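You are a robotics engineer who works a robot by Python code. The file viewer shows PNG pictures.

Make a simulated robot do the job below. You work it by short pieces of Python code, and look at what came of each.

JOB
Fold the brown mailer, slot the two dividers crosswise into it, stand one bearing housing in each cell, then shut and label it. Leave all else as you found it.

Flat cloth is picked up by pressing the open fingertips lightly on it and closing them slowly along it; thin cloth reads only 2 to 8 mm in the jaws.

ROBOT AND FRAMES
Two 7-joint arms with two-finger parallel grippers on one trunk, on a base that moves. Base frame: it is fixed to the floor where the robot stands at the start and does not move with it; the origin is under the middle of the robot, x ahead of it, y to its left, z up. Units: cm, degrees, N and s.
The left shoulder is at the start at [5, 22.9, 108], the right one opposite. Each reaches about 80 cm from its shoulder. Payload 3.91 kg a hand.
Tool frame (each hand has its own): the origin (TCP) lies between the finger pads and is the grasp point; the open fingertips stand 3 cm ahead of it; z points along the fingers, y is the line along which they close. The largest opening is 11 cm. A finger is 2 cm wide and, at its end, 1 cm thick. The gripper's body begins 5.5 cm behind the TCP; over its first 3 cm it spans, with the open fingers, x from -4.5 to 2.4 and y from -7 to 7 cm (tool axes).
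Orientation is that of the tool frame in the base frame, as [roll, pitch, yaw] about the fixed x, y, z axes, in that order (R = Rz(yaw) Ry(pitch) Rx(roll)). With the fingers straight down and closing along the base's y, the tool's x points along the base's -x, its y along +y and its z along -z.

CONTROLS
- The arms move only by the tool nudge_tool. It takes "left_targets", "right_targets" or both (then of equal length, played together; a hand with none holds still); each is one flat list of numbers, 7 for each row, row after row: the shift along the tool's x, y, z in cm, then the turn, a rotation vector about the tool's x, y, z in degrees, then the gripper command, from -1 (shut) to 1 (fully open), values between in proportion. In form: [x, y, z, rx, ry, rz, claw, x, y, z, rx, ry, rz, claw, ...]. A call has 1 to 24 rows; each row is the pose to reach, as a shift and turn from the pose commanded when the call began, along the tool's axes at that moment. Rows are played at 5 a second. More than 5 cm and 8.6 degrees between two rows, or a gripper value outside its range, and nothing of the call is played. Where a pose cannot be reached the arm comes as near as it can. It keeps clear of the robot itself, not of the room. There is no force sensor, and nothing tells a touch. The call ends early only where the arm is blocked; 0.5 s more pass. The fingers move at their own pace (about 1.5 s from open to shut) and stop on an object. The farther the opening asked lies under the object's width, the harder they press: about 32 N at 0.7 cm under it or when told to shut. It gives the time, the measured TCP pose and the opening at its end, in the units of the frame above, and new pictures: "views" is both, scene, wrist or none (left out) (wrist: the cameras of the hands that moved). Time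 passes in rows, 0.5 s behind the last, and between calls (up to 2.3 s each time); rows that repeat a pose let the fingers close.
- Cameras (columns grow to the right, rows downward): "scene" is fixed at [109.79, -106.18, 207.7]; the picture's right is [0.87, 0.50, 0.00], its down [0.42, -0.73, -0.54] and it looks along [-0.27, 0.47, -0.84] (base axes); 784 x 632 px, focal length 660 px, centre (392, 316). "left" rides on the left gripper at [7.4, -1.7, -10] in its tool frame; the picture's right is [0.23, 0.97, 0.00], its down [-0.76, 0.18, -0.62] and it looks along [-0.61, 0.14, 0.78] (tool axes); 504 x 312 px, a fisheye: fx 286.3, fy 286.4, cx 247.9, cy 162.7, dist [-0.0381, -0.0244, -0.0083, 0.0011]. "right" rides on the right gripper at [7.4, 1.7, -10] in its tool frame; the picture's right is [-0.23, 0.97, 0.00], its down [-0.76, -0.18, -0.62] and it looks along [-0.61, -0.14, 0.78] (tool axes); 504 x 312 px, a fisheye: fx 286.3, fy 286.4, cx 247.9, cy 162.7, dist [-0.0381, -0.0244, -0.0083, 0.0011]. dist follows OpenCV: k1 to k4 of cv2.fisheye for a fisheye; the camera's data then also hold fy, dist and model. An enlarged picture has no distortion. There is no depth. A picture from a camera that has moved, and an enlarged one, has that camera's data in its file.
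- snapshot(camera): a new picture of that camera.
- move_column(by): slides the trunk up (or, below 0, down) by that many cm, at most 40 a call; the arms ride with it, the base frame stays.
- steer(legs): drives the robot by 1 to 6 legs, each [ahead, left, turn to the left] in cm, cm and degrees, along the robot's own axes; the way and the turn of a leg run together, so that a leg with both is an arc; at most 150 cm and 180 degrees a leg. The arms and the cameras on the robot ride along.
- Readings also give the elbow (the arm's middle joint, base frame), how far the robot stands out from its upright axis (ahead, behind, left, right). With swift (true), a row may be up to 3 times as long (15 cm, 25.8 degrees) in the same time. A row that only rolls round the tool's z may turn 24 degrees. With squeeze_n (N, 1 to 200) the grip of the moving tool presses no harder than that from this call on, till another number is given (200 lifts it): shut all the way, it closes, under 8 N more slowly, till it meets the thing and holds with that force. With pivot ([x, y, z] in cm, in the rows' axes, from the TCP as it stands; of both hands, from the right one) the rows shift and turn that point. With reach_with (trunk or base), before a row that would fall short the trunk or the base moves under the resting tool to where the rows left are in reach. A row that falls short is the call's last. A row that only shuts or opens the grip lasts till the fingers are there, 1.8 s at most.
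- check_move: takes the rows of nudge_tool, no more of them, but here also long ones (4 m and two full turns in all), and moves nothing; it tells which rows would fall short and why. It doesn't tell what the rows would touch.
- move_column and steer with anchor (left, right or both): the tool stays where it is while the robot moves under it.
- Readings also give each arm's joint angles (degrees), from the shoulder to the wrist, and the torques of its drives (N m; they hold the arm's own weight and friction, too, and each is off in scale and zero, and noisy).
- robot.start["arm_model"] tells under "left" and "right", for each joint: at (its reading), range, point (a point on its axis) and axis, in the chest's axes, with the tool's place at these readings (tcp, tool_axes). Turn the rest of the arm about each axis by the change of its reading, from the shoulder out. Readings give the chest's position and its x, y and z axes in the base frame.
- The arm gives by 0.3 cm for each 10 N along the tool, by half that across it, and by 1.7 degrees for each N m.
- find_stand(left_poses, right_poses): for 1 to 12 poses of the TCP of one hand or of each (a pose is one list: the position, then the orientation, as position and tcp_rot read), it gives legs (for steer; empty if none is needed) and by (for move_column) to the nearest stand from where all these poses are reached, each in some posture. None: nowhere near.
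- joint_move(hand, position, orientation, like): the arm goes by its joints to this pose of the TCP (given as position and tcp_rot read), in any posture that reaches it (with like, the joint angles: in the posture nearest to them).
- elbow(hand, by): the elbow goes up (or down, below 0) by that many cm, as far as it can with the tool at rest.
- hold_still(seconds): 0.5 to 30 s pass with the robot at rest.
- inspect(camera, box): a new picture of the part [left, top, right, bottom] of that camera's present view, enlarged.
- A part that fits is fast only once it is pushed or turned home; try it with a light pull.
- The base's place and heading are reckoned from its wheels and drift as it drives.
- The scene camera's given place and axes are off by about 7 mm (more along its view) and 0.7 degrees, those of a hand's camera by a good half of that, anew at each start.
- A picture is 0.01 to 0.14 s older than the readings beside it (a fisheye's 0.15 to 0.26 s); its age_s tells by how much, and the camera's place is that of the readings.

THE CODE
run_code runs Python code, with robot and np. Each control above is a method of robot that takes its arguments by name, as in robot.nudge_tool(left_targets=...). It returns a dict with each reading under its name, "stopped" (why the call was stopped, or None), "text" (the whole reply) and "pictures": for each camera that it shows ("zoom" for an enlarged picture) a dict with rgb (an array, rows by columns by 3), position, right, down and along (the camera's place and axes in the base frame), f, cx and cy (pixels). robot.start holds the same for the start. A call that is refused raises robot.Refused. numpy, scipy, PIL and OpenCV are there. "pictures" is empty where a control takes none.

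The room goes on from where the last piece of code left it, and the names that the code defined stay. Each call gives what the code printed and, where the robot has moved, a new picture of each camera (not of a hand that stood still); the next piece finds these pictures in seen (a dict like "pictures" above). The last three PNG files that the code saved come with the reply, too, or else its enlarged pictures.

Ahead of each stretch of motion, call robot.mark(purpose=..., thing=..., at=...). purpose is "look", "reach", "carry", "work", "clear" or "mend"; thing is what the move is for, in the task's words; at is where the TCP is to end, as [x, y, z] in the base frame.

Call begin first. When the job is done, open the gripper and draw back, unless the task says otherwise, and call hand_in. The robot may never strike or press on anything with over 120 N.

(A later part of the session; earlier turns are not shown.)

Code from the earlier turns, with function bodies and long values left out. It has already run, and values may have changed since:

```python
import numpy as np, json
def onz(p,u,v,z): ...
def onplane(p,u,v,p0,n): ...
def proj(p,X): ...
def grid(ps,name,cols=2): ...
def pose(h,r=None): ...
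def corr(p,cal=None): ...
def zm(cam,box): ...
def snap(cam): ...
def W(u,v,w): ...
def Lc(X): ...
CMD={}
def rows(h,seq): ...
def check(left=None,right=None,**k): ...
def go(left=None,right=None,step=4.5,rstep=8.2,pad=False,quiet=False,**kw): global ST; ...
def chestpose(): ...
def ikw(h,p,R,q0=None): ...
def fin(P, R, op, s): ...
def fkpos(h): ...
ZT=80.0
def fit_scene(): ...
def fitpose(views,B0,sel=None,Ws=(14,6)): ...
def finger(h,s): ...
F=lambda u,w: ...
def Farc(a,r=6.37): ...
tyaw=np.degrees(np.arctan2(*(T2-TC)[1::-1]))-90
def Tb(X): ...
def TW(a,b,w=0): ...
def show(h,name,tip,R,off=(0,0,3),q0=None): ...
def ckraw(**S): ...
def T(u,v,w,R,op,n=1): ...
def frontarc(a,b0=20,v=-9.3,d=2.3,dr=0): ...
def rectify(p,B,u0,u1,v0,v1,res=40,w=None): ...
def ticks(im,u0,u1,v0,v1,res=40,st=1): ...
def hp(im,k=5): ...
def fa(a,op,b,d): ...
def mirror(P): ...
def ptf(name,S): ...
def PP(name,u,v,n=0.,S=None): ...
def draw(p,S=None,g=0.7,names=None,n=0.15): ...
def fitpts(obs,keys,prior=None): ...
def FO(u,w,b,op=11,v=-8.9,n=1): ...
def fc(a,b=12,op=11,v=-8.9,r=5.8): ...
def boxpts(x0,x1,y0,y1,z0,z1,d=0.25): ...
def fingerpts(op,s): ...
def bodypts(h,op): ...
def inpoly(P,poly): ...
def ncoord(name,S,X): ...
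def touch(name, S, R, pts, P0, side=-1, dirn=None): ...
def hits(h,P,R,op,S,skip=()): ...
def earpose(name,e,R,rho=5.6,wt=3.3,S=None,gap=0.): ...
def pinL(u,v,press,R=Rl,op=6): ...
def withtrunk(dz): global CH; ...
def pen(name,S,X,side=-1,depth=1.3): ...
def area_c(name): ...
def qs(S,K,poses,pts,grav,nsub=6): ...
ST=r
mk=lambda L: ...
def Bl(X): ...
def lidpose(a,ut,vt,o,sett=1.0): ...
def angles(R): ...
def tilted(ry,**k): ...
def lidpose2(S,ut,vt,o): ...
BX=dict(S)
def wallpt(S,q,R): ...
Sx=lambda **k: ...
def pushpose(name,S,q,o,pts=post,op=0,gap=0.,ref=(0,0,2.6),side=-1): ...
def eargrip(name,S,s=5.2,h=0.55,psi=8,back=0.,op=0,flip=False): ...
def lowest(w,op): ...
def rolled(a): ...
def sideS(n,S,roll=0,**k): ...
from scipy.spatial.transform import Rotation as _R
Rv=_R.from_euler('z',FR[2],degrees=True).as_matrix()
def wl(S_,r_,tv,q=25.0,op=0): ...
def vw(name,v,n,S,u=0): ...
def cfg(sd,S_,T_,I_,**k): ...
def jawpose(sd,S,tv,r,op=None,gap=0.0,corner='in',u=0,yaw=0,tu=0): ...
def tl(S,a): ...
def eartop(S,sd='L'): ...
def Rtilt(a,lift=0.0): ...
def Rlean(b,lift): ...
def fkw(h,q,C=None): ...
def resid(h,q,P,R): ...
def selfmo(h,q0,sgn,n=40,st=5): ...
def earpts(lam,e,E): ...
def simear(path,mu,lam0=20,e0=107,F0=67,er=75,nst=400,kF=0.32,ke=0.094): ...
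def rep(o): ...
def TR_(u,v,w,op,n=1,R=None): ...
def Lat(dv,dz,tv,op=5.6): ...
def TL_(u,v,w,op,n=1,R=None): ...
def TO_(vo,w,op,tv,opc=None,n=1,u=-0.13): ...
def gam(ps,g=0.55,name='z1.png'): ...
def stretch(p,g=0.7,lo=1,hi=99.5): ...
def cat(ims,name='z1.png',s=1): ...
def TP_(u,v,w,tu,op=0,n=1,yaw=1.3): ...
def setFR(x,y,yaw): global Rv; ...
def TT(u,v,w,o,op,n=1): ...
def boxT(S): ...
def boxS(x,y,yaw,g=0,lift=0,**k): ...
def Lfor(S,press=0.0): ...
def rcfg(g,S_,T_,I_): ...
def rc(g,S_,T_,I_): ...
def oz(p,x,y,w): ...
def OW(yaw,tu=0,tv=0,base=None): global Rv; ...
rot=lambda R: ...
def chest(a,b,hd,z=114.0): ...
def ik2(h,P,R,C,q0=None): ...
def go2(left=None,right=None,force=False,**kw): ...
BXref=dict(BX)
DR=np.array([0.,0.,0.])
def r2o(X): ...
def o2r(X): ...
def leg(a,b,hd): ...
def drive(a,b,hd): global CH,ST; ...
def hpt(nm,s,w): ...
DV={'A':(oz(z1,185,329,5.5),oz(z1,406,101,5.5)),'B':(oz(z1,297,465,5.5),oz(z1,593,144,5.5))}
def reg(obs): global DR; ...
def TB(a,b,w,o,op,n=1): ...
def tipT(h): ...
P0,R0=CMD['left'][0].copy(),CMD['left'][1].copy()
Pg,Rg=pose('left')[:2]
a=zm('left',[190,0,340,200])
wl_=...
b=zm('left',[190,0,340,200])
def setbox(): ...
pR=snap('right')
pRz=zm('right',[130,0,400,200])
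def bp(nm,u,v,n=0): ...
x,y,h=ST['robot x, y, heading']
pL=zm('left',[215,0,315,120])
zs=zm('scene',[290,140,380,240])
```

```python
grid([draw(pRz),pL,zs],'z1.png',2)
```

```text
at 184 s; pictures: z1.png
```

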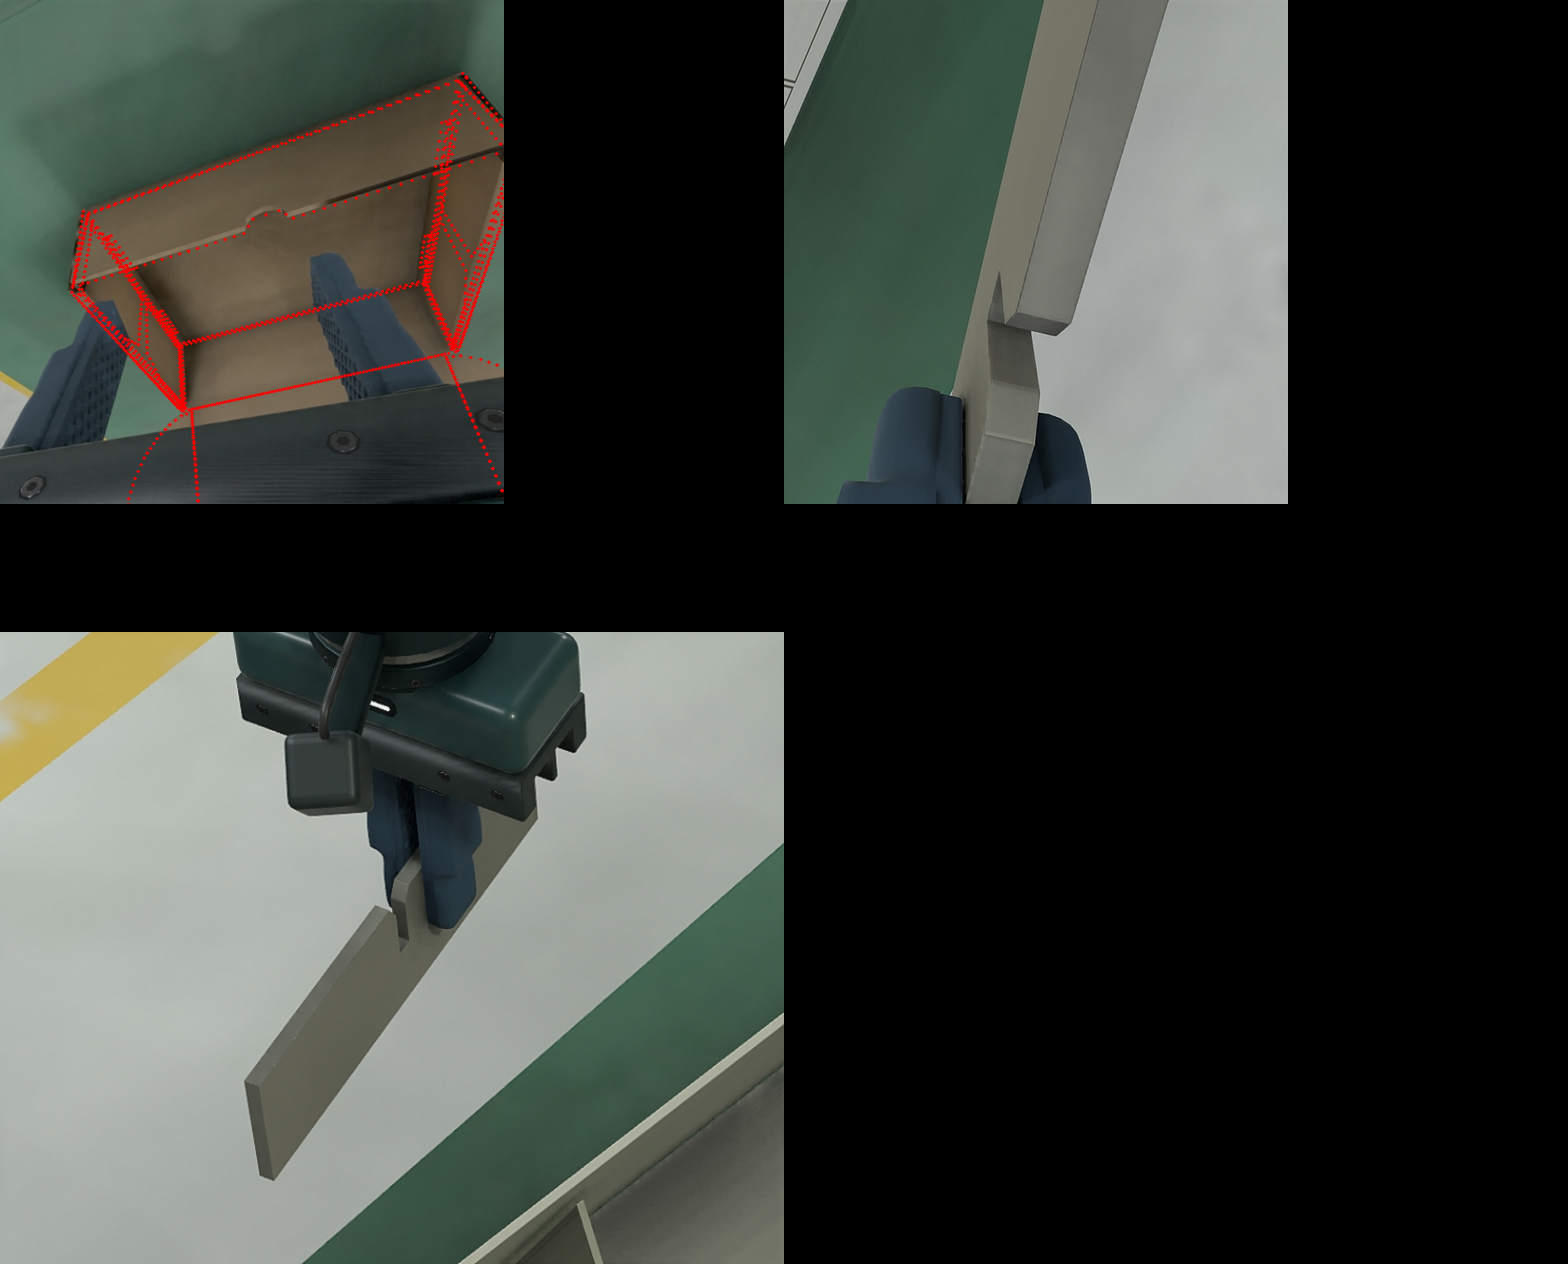

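```python
P,R=pose('left')[:2]
def tl_(p,px,y):
    X=onplane(corr(p),*px,P+R@np.array([0,y,0]),R[:,1]); return np.round(R.T@(X-P),2)
for nm,px,y in [('near top',(229,313),-0.3),('near top b',(287,322),0.3),('far top',(201,433),-0.3),('far top b',(249,442),0.3),('far chamfer end',(208,383),-0.3),('slot bot near',(215,272),-0.3),('slot bot far',(204,320),-0.3),('top edge far-off',(314,0),-0.3),('bottom edge',(260,0),-0.3)]:
    print(nm,tl_(pL,px,y))
for nm,px in [('end top',(252,451)),('end bot',(267,546)),('slot near top',(382,276)),('slot far top',(401,248)),('slot bottom',(404,313))]:
    c=corr(zs); X=onplane(c,*px,o2r(P),_R.from_euler('z',-DR[2],degrees=True).apply(R[:,1])); print(nm,np.round(R.T@(r2o(X)-P),2))
```

```text
near top [ 3.31 -0.3  -0.13]
near top b [ 3.33  0.3  -0.07]
far top [ 2.11 -0.3  -0.39]
far top b [1.92 0.3  0.04]
far chamfer end [ 2.47 -0.3   0.08]
slot bot near [ 3.02 -0.3   2.02]
slot bot far [ 2.47 -0.3   1.94]
top edge far-off [ 5.99 -0.3  -0.32]
bottom edge [ 5.57 -0.3   4.42]
end top [12.56 -0.   -0.49]
end bot [12.53 -0.    4.51]
slot near top [ 3.53 -0.   -0.51]
slot far top [ 2.15 -0.   -0.62]
slot bottom [ 2.38 -0.    2.44]
at 184 s; pictures: none, as the robot has not moved
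```

```python
wl_=[TB(4.5,75,15.5,(96,0,0),0),TB(9,59,14.5,(92,0,0),0),TB(15,43,12.5,(89,0,0),0),TT(0.2,3.6,10.6,(90,0,0),0),TT(0.3,2.72,9.4,(90,0,0),0)]
robot.mark(purpose='carry',thing='long divider',at=[float(x) for x in W(0.3,2.72,4.9)])
r=go2(left=wl_)
pL=snap('left'); pRz=zm('right',[130,0,430,220]); pLz=zm('left',[20,0,500,312])
grid([draw(pL),pL,draw(pRz),pRz],'z1.png',2)
```

```text
NOT MOVED: 15 rows: left hand would fall short: row 2, 3, 4, 5 (row 2: joint 4 at its end (1 is at the shoulder); short by 0.7 cm and 1.0 degrees; another posture of the arm reaches the last pose; with reach_with the robot looks for a place from which the rows are in reach)
at 184 s; pictures: scene, z1.png
```

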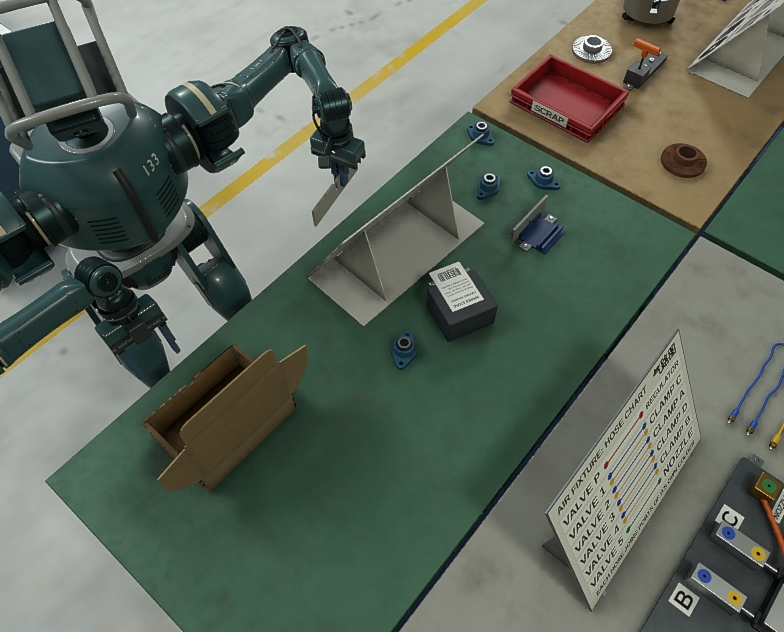

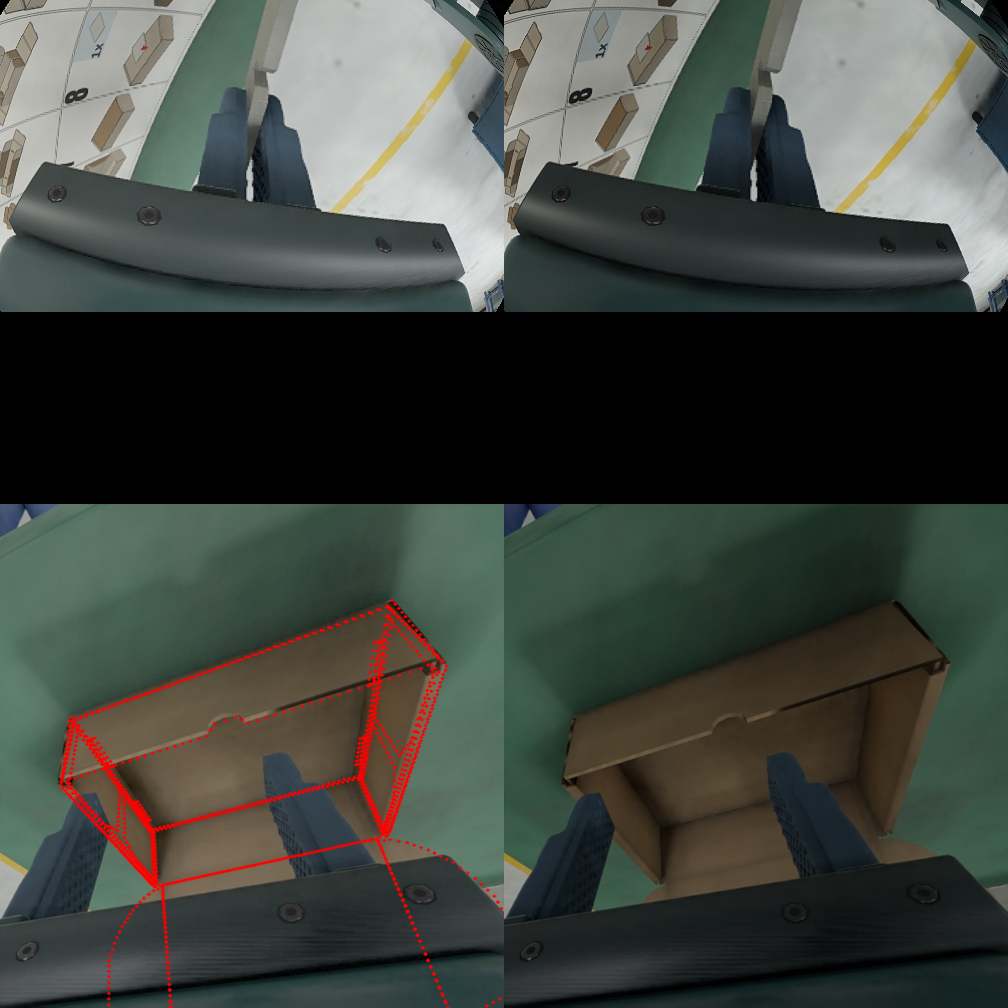

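```python
wl_=[TB(6.5,80,16.5,(99,0,0),0),TB(8.3,69,16.5,(95,0,0),0),TB(11.5,56,15,(91,0,0),0),TB(16,42.5,12.3,(89,0,0),0),TT(0.1,4.2,10.4,(90,0,0),0),TT(0.3,2.72,9.4,(90,0,0),0)]
r=go2(left=wl_)
pL=snap('left'); pRz=zm('right',[130,0,430,220])
grid([draw(pL),pL,draw(pRz),pRz],'z1.png',2)
```

```text
left t 187.6 tip [0.25 2.6  9.26] err [-0.04 -0.11 -0.14] rot err [-0.1   0.2  -0.15] w 0.56 q [ 90.   2. -96.  79. -89.  84.  -6.] tq [18.6, 0.57, 3.61, 1.06, -0.06, 0.04, 0.15]
at 188 s; pictures: scene, left, z1.png
```

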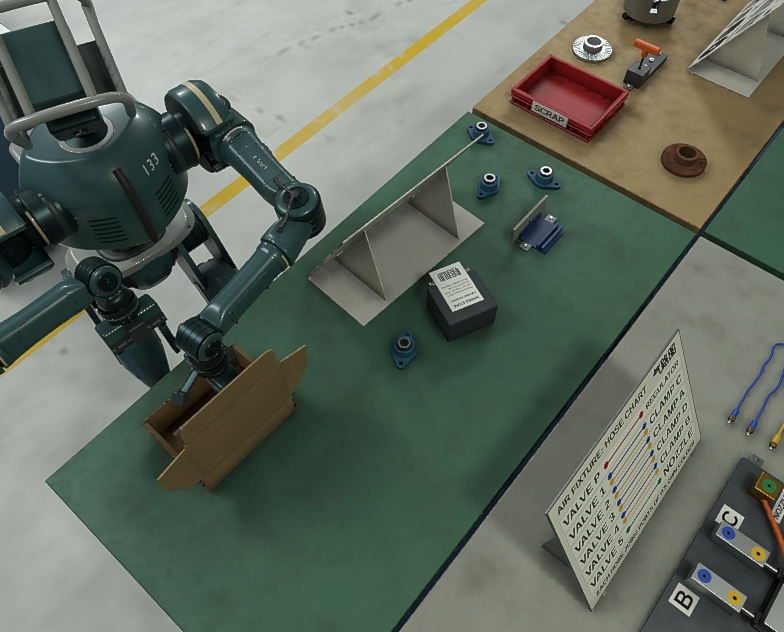

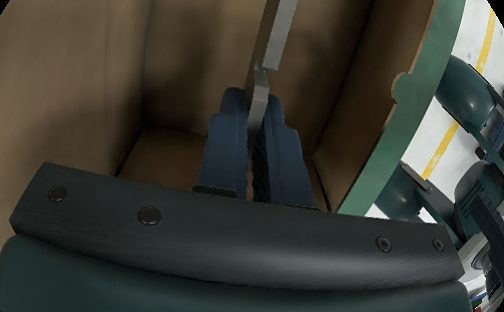

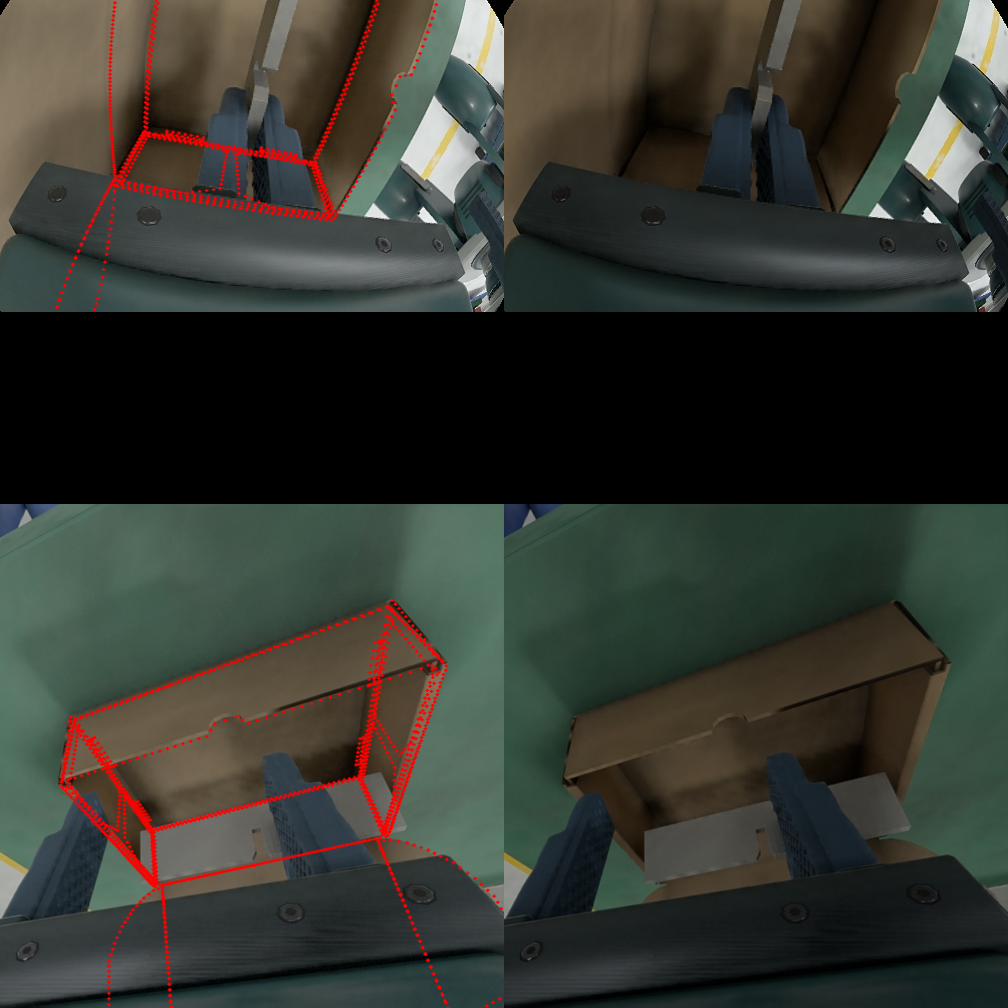

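```python
E=[Lc(onplane(corr(pRz),*px,W(-0.05,0,0),Rv[:,0])) for px in [(141,326),(382,269),(141,375),(407,321)]]; print(np.round(E,2))
print('notch',np.round([Lc(onplane(corr(pL),*px,W(0,0,7.4),np.array([0,0,1.]))) for px in [(396,103),(411,73)]],2))
wl_=[TT(0.33,2.8,6.0,(90,0,0),0),TT(0.33,2.8,3.2,(90,0,0),0),TT(0.33,2.8,2.3,(90,0,0),0),TT(0.33,2.8,1.75,(90,0,0),0)]
r=go2(left=wl_)
pL=snap('left'); pRz=zm('right',[180,20,430,180])
grid([draw(pL),pRz],'z1.png',2)
```

```text
[[-0.05 -9.46  6.43]
 [-0.05 10.16  6.97]
 [-0.05 -9.54 11.34]
 [-0.05 10.07 11.78]]
notch [[-8.63  0.88  7.4 ]
 [-8.74 -1.37  7.4 ]]
left t 188.6 tip [0.45 2.85 2.55] err [0.1  0.07 0.8 ] rot err [-0.2  -0.2   0.05] w 0.56 q [  84.    1. -100.   76.  -94.   78.   -7.] tq [8.73, -2.95, -0.14, 0.79, -0.13, -1.3, 0.13]
at 189 s; pictures: scene, left, z1.png
```

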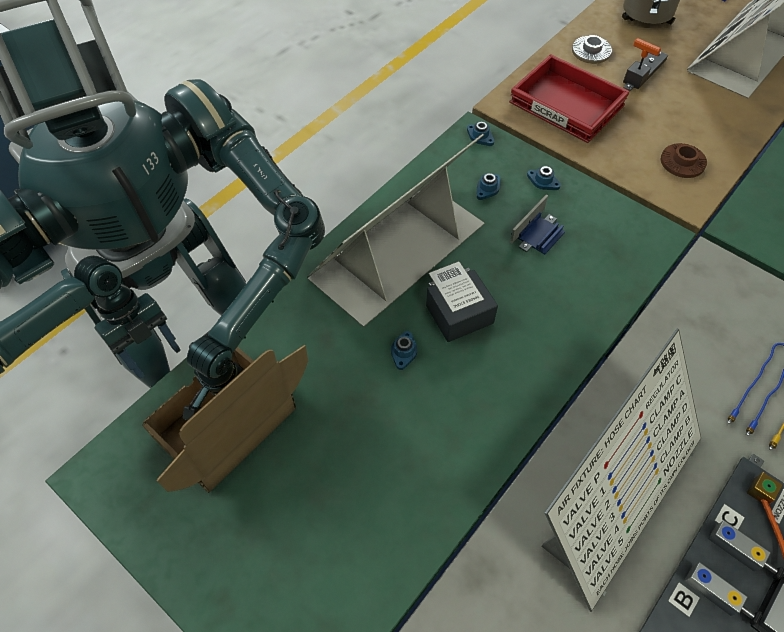

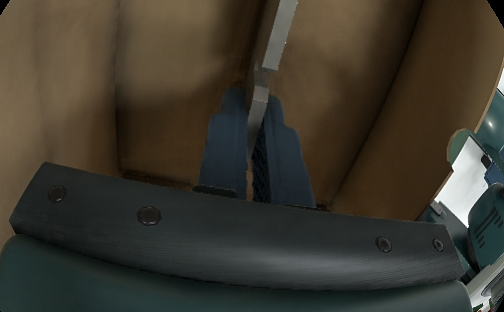

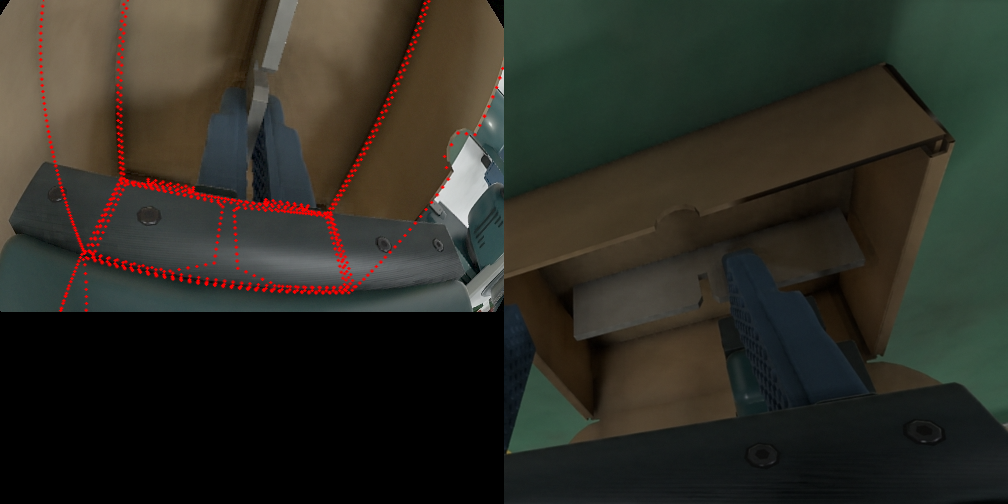

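```python
wl_=[TT(0.4,2.85,2.42,(90,0,0),0),TT(0.4,2.85,2.5,(90,0,0),1.4),TT(0.4,2.85,2.7,(90,0,0),2.8),TT(0.4,2.85,5,(90,0,0),3.4),TT(0.2,3.0,9,(90,0,0),3.4)]
robot.mark(purpose='clear',thing='long divider',at=[float(x) for x in wl_[-1][0]])
r=go2(left=wl_)
pL=snap('left'); pRz=zm('right',[180,20,430,180]); pLz=zm('left',[200,0,320,130])
grid([draw(pL),pRz,pLz],'z1.png',2)
```

```text
left t 190.3 tip [0.33 2.88 9.21] err [ 0.13 -0.11  0.21] rot err [-0.2  -0.1   0.05] w 3.36 q [ 91.   2. -97.  80. -88.  83.  -6.] tq [18.37, -0.7, 3.68, 0.73, 0.08, 0.3, 0.11]
at 190 s; pictures: scene, left, z1.png
```

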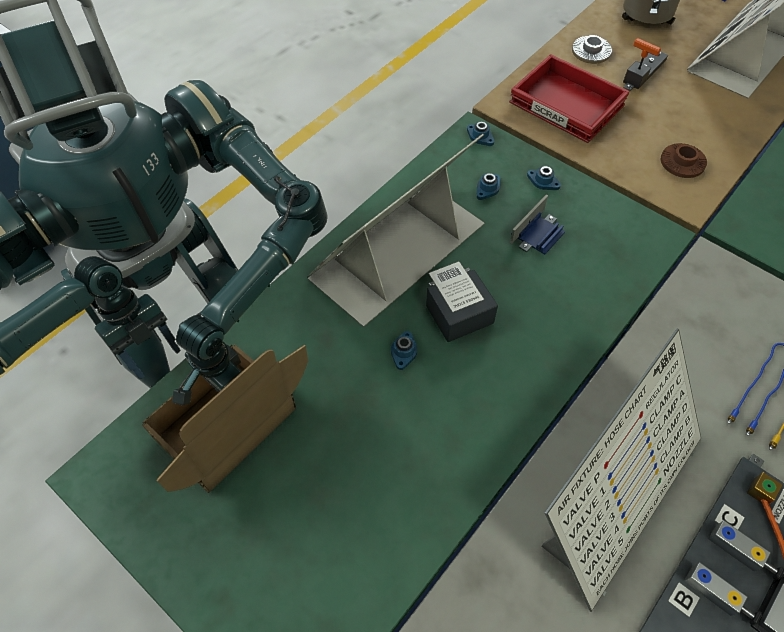

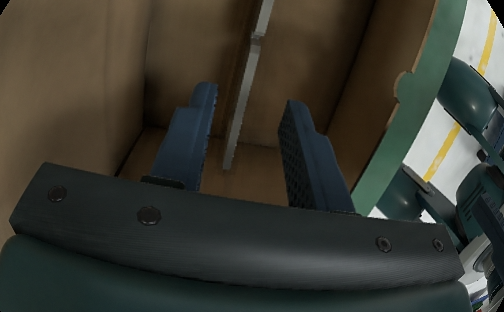

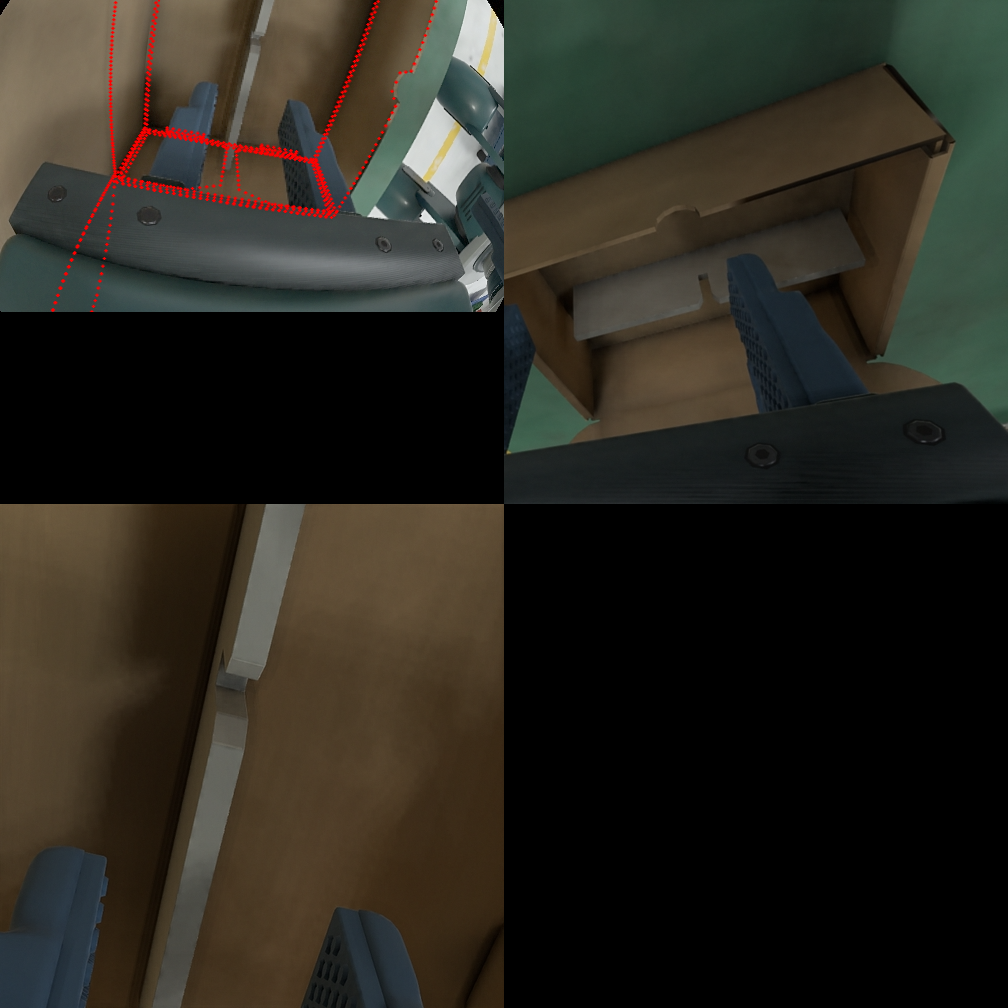

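```python
pe=zm('left',[205,140,255,190])
for w in (5.4,5.8,6.2):
    e=Lc(onz(corr(pL),227,168,ZT+w)); s1=Lc(onz(corr(pLz),247,160,ZT+w)); s2=Lc(onz(corr(pLz),229,245,ZT+w)); print(w,np.round(e,2),np.round(s1,2),np.round(s2,2),round(e[1]-(s1[1]+s2[1])/2,2))
for w in (0.38,0.8):
    print(w,np.round([Lc(onplane(corr(pRz),*px,W(0.1,0,0),Rv[:,0])) for px in [(69,287),(338,209),(72,338),(361,262)]],2))
print(ST['chest axes'],ST['chest position'])
```

```text
5.4 [ 0.36 10.3   5.4 ] [ 0.41 -0.17  5.4 ] [0.38 1.25 5.4 ] 9.76
5.8 [0.4  9.97 5.8 ] [ 0.45 -0.25  5.8 ] [0.41 1.14 5.8 ] 9.53
6.2 [0.44 9.64 6.2 ] [ 0.49 -0.33  6.2 ] [0.45 1.02 6.2 ] 9.29
0.38 [[ 0.1  -9.58  0.15]
 [ 0.1  10.19  0.36]
 [ 0.1  -9.41  5.23]
 [ 0.1   9.98  5.34]]
0.8 [[ 0.1  -9.58  0.15]
 [ 0.1  10.19  0.36]
 [ 0.1  -9.41  5.23]
 [ 0.1   9.98  5.34]]
[[0.9489, -0.3155, -0.0002], [0.3155, 0.9489, 0.0], [0.0002, -0.0001, 1.0]] [11.78, -54.41, 114.33]
at 190 s; pictures: 519_zoom.png
```

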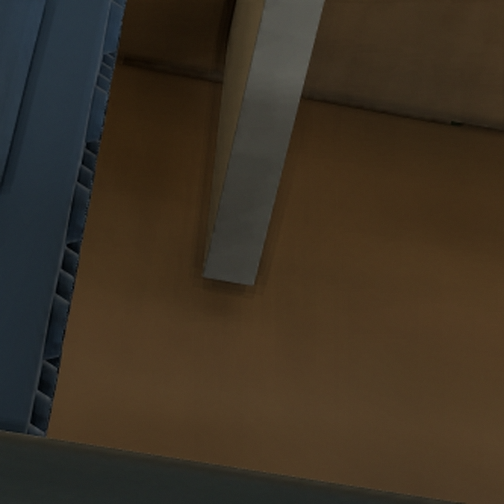

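```python
Bslot_ref=None
for a_,b_,hd in [(-26,112,-10),(-25,110,-8),(-26,113,-7)]:
    C=chest(a_,b_,hd,114.3)
    q,e,pts=ik2('left',TW(36.7,117.3,6.0),OW(90),C,[85,10,-90,30,-85,85,0]); print(a_,b_,hd,'L',np.round(q),round(e,2),np.round(Tb(pts[3]),1))
    Rq=OW(3.8,14,0); q,e,pts=ik2('right',TW(21.7,119.7,2)-Rq@np.array([0,0,3]),Rq,C,[85,10,-90,60,-85,85,-100]); print('    R',np.round(q),round(e,2),np.round(Tb(pts[3]),1),np.round(Tb(pts[5]),1))
wl_=[TB(16,39,13,(89,0,0),3.4),TB(10.5,55,17,(90,0,0),3.4),TB(7.5,68,18,(90,0,0),3.4)]
robot.mark(purpose='reach',thing='short divider',at=[float(x) for x in TB(36.7,117.3,3,(90,0,0),3.4)[0]])
r=go2(left=wl_)
```

```text
-26 112 -10 L [ 83.  18. -95.  50. -91.  80. -49.] 0.0 [ 13.6 135.8  30.4]
    R [  83.  -14. -103.   67. -106.   73. -107.] 0.0 [ 5.5 92.7 30.4] [ 16.4 119.8  23.5]
-25 110 -8 L [ 83.  19. -95.  53. -91.  80. -49.] 0.0 [ 13.7 135.9  30.5]
    R [  83.  -14. -103.   68. -106.   74. -103.] 0.0 [ 7.1 92.1 30.4] [ 16.4 119.8  23.5]
-26 113 -7 L [ 82.   9. -95.  41. -91.  80. -52.] 0.0 [ 12.5 134.4  30.2]
    R [  83.   -8. -103.   73. -107.   74. -104.] 0.0 [ 6.9 92.2 30.5] [ 16.4 119.8  23.5]
left t 192.6 tip [-11.98  36.26  17.99] err [-0.   -0.21 -0.01] rot err [-0.2  -0.1  -0.05] w 3.36 q [101.  74. -88. 141. -78.  95. -16.] tq [8.89, -2.33, 2.01, -0.06, -0.03, 0.28, 0.16]
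at 193 s; pictures: scene, left
```

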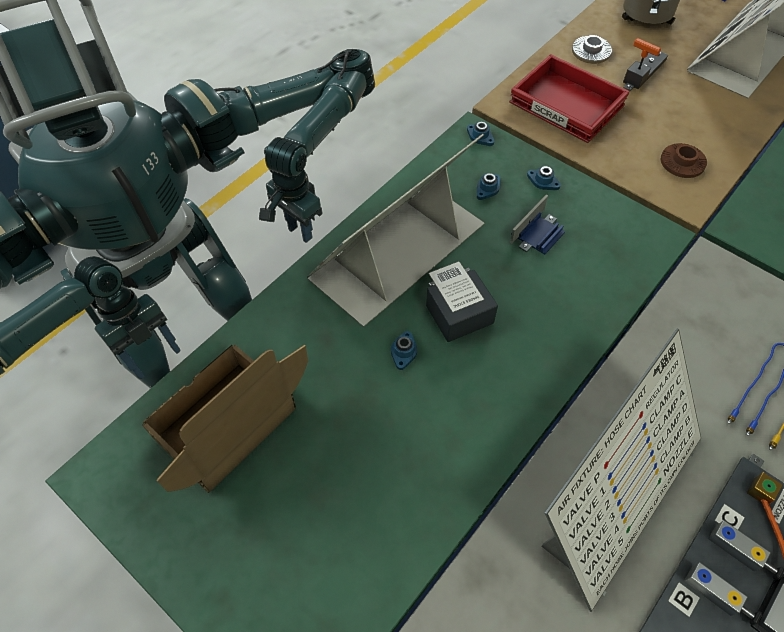

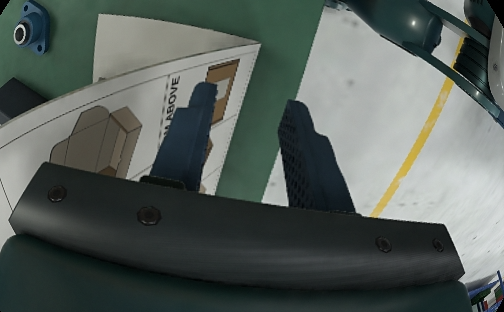

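```python
r=drive(-25.5,114,-8.3)
print(tipT('left'),tipT('right'))
pL=snap('left'); pR=snap('right')
def marks(p,pts,col=(255,0,0)):
    im=p['rgb'].copy(); import cv2
    for X in pts:
        x,y=proj(corr(p),r2o(X) if p.get('cam')!='scene' else X)[0]
        if np.isfinite(x) and abs(x)<5000 and abs(y)<5000: cv2.drawMarker(im,(int(round(x)),int(round(y))),col,cv2.MARKER_CROSS,7,1)
    return im
feat=[hpt(n,s,w) for n in ('H2','H3','H4') for s,w in ((-1,1.1),(1,1.1),(0,4.0))]+list(DV['A'])
cat([marks(pL,feat),marks(pR,feat)],s=1.5)
```

```text
leg [-11.1, 65.7, 0.0] stopped None t 198.8 now [-25.6 111.9] -8.2 chest z 114.69
[  6.14 133.42  17.94] [ 5.41 94.57 14.65]
at 199 s; pictures: scene, right, left, z1.png
```

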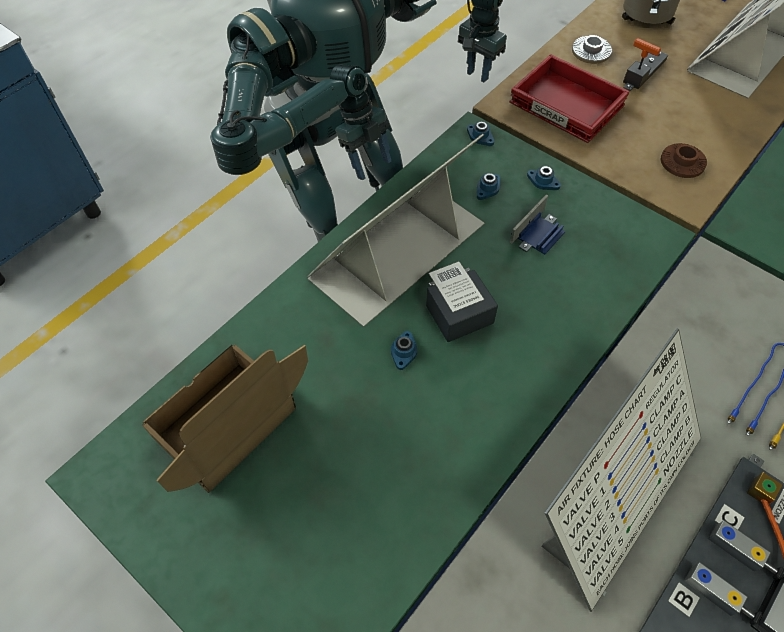

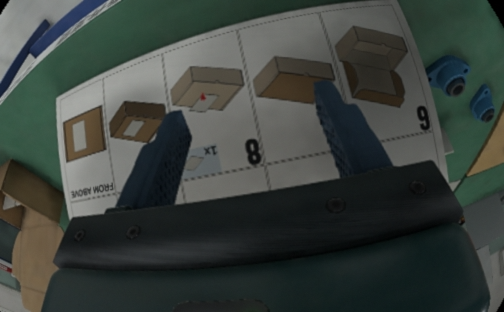

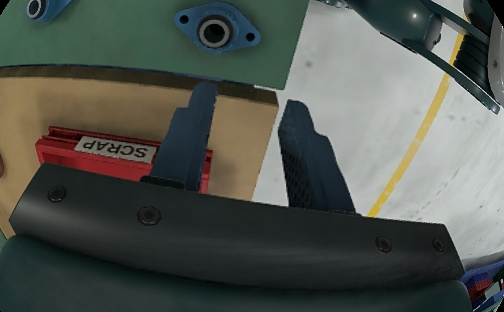

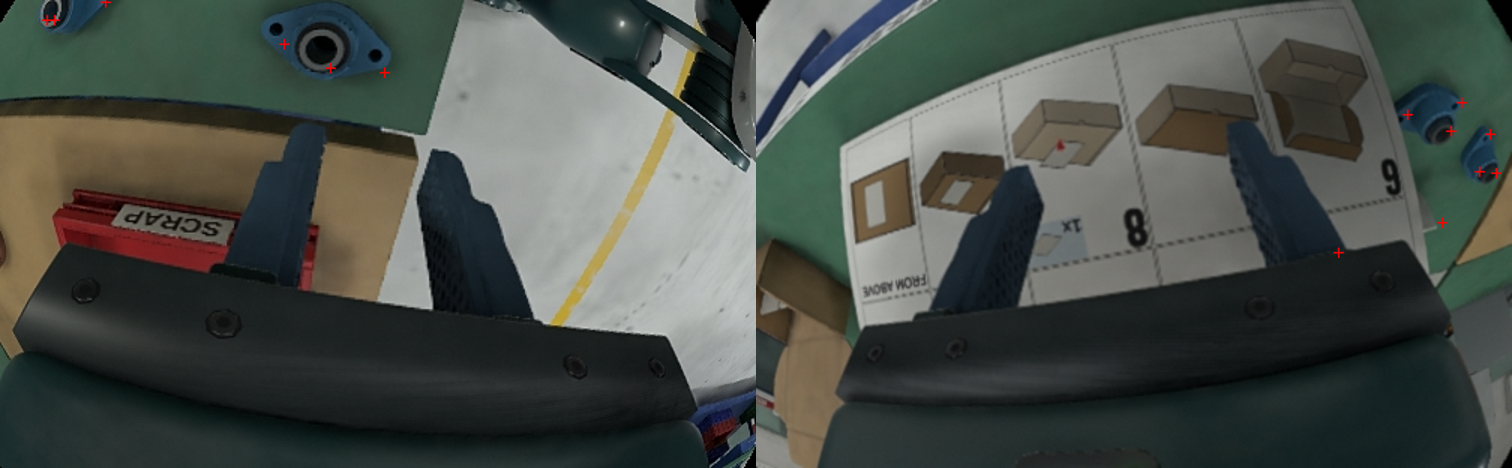

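```python
a=zm('left',[165,0,270,65]); b=zm('left',[15,0,85,40]); c=zm('right',[420,45,504,130])
cat([a['rgb'],b['rgb'],c['rgb']])
```

```text
at 199 s; pictures: z1.png
```

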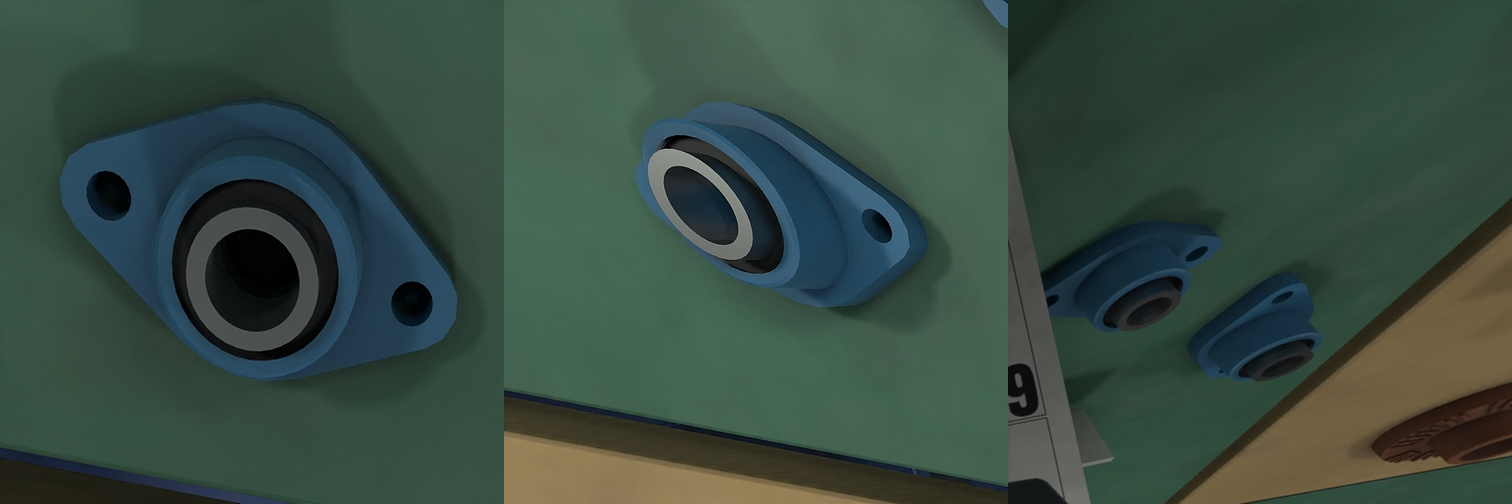

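```python
reg([(a,hpt('H4',-1,1.1),(109,195)),(a,hpt('H4',1,1.1),(412,303)),(a,hpt('H4',0,4.0),(252,279)),(b,hpt('H3',1,1.1),(372,226)),(b,hpt('H3',0,4.0),(196,204)),(c,hpt('H2',1,1.1),(189,254)),(c,hpt('H2',0,4.0),(140,309)),(c,hpt('H3',1,1.1),(275,297))])
x,y,h=ST['robot x, y, heading']; print(np.round(Tb(o2r([x,y,80])),1),h-tyaw-DR[2],tipT('left'),tipT('right'))
wl_=[TB(20,128,16,(87,0,0),3.4),TB(31,122,12,(89,0,0),3.4),TB(36.8,117.3,8.0,(89.7,0,0),3.4)]
r=go2(left=wl_)
a=zm('left',[150,0,370,200]); grid([a],'z1.png',1); print(tipT('left'))
```

```text
DR [-0.06 -0.77  0.26] res [ 0.03  0.2   0.1   0.23  0.08  0.25  0.13 -0.06  0.1   0.09 -0.18  0.07 -0.16  0.35 -0.12  0.01]
[-26.3 112.9   0.2] -8.33465104755908 [  5.5  134.33  17.94] [ 4.7  95.48 14.65]
left t 201.0 tip [16.65 85.59  8.33] err [-0.01 -0.14  0.33] rot err [ 0.1  -0.   -0.15] w 3.36 q [ 87.  12. -93.  45. -90.  85. -50.] tq [22.4, 0.48, 2.02, 1.13, -0.05, 0.08, 0.16]
[ 36.79 117.16   8.33]
at 201 s; pictures: scene, left, z1.png
```

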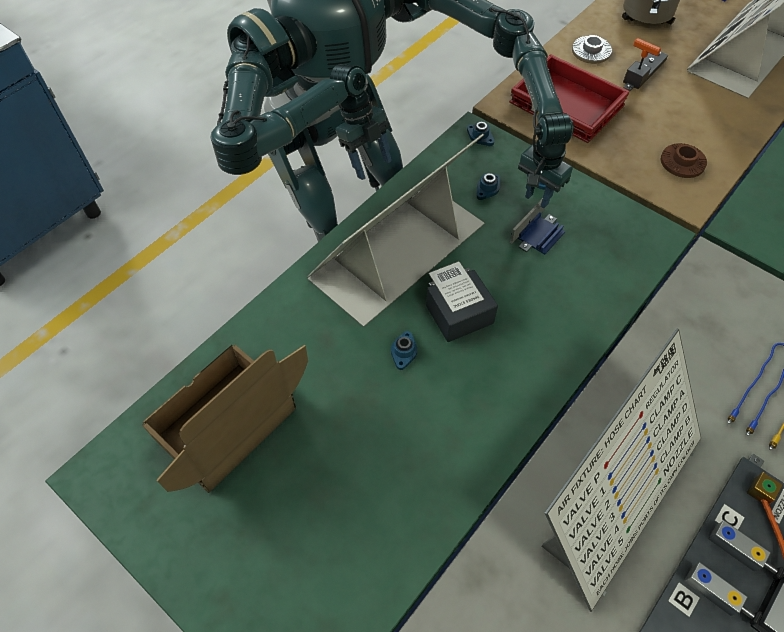

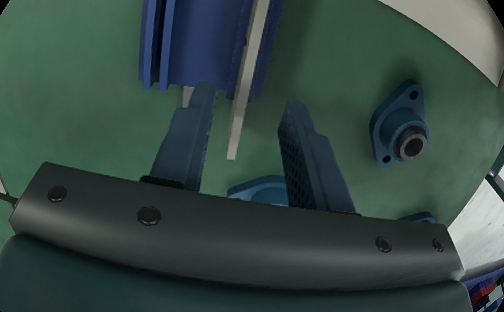

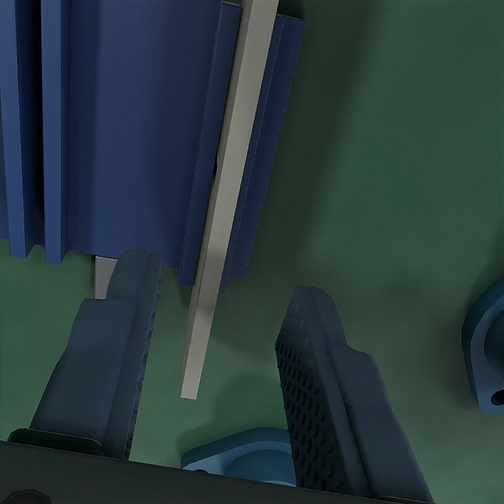

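```python
b=zm('left',[120,0,420,60]); c=zm('left',[355,70,450,175])
pts=np.array([Tb(o2r(oz(a,*px,5.55))) for px in [(188,398),(263,3)]]); print(np.round(pts,2))
cat([b['rgb'],c['rgb']])
```

```text
[[ 36.96 122.53   5.75]
 [ 37.01 110.55   5.75]]
at 201 s; pictures: z1.png
```

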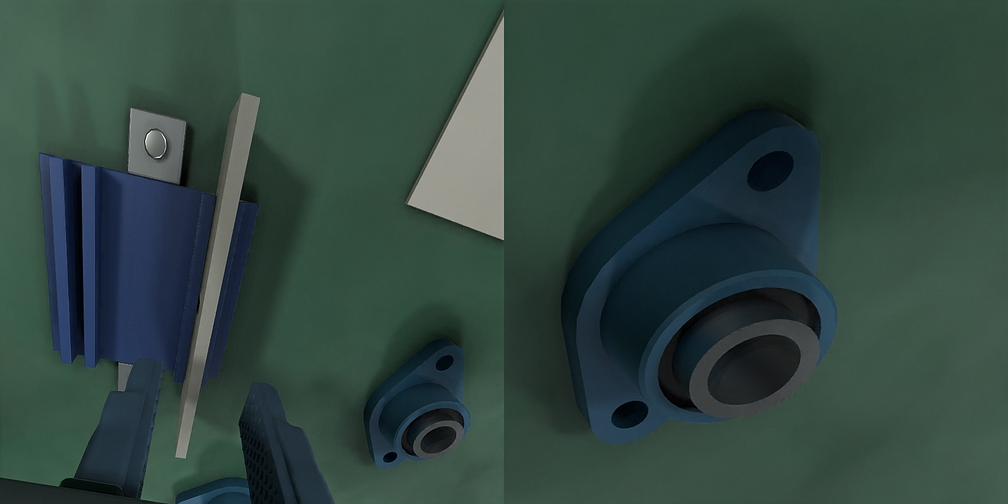

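```python
e0=Tb(o2r(oz(b,251,95,5.55))); e1=Tb(o2r(oz(b,181,457,5.55))); print(np.round(e0,2),np.round(e1,2),np.linalg.norm(e1-e0))
hA,hB=Tb(o2r(oz(c,266,171,1.1))),Tb(o2r(oz(c,126,414,1.1))); print('H2',np.round((hA+hB)/2,2),np.linalg.norm(hA-hB),np.degrees(np.arctan2(*(hB-hA)[[1,0]])),np.round(Tb(o2r(oz(c,248,368,4.0))),2))
H2m=(hA+hB)/2
Ac=(e0+e1)/2; yA=-np.degrees(np.arctan2(e1[0]-e0[0],e1[1]-e0[1])); print(Ac,yA)
Ac_o=r2o(TW(Ac[0],Ac[1],5.55))
wl_=[TB(Ac[0],Ac[1]+2.1,5.3,(90+yA,0,0),3.0),TB(Ac[0],Ac[1]+2.1,3.0,(90+yA,0,0),1.8),TB(Ac[0],Ac[1]+2.1,2.9,(90+yA,0,0),0)]
r=go2(left=wl_[:2],squeeze_n=30); print(tipT('left'))
r=go(left=wl_[2:]); print(tipT('left'))
P,R=pose('left')[:2]; Atool=R.T@(Ac_o-P); print('A top centre in tool',Atool)
```

```text
[ 36.96 108.09   5.75] [ 36.92 122.49   5.75] 14.396752245101165
H2 [ 22.   119.62   1.3 ] 7.155817912720231 93.8418347978151 [ 22.06 119.59   4.2 ]
[ 36.94 115.29   5.75] 0.13538108062228324
left t 201.9 tip [16.95 85.5   3.15] err [ 0.15 -0.33  0.15] rot err [ 0.   -0.1  -0.19] w 1.76 q [ 82.  10. -94.  40. -91.  81. -52.] tq [22.51, 0.47, 1.85, 1.22, -0.02, 0.15, 0.16]
[ 37.08 117.05   3.15]
left t 202.6 tip [16.52 85.56  3.26] err [-0.25 -0.27  0.36] rot err [-0.    0.5   0.11] w 0.51 q [ 82.  10. -94.  40. -91.  81. -52.] tq [22.58, 1.29, 1.77, -0.23, -0.74, -1.21, -0.16]
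[ 36.65 117.13   3.26]
A top centre in tool [ 1.83 -0.31  0.71]
at 203 s; pictures: scene, left
```

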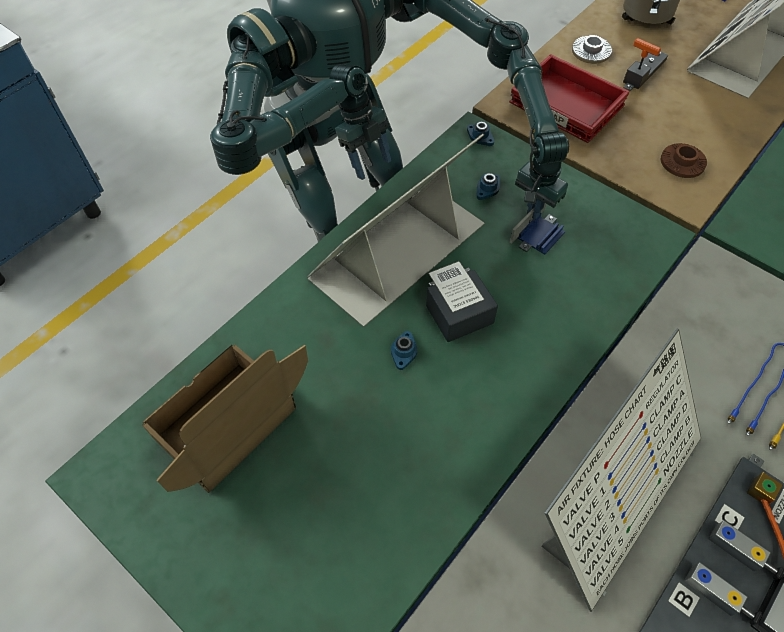

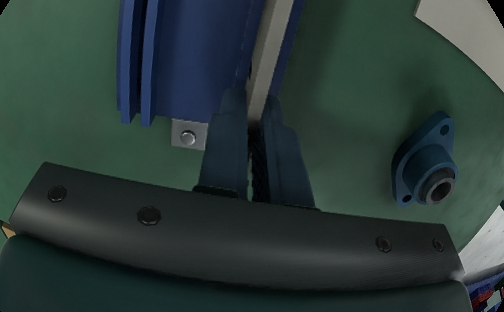

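```python
t=tipT('left')
wl_=[TB(36.68,t[1]+0.2,3.4,(90,0,0),0),TB(36.68,t[1]+0.2,6.8,(90,0,0),0),TB(35.5,119.5,10.3,(87,0,0),0),TB(32.5,122.3,12.3,(80,0,0),0),TB(29,124.8,13.8,(72,0,0),0),TB(25.3,127,15,(64,0,0),0),TB(21.6,129.2,16,(56,0,0),0),TB(18,131.3,16.6,(48,0,0),0),TB(14.5,133.2,17,(40,0,0),0),TB(11.3,135,17,(32,0,0),0),TB(8.7,136.3,17,(24,0,0),0),TB(7.5,137,17,(16,0,0),0),TB(7.3,137.2,17,(8,0,0),0)]
t=tipT('right'); print(t,angles(CMD['right'][1]))
yw=3.8; ap=[(4.7,95.5,14.65,-8,23),(4.8,96.5,14.6,-7.5,22.5),(5.2,99,14.5,-6.5,22),(5.8,102.3,14.3,-5,21),(6.6,106,14,-3.5,20),(7.6,109.8,13.7,-2,19),(9,113.4,13.2,-0.5,18),(11,116.5,12.5,1,17),(13.8,118.6,11.4,2.3,16),(16.8,119.5,10,3.2,15),(19.3,119.6,8.7,3.8,14),(20.6,119.6,7.6,3.8,14),(20.9,119.6,7.0,3.8,14)]
wr=[TB(a_,b_,w_,(y_,p_,0),7.0) for a_,b_,w_,y_,p_ in ap]
print(np.round(wr[0][0]-CMD['right'][0],2),np.round(_R.from_matrix(wr[0][1].T@CMD['right'][1]).as_rotvec(degrees=True),1))
robot.mark(purpose='carry',thing='short divider',at=[float(x) for x in wl_[-1][0]])
r=go2(left=wl_,right=wr,squeeze_n=200)
a=zm('right',[150,0,370,200]); zs=zm('scene',[400,20,600,220]); grid([a,zs],'z1.png',2); print(tipT('right'))
```

```text
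[ 4.56 95.37 14.72] [-5.9 20.3 -2.2]
[-0.14 -0.07 -0.05] [ 2.4  2.4 -2.9]
NOT MOVED: 15 rows: right hand would fall short: row 1, 2 (row 1: joint 4 at its end (1 is at the shoulder); short by 0.1 cm and 4.0 degrees; another posture of the arm reaches the last pose; with reach_with the robot looks for a place from which the rows are in reach)

[ 4.56 95.37 14.72]
at 203 s; pictures: scene, z1.png
```

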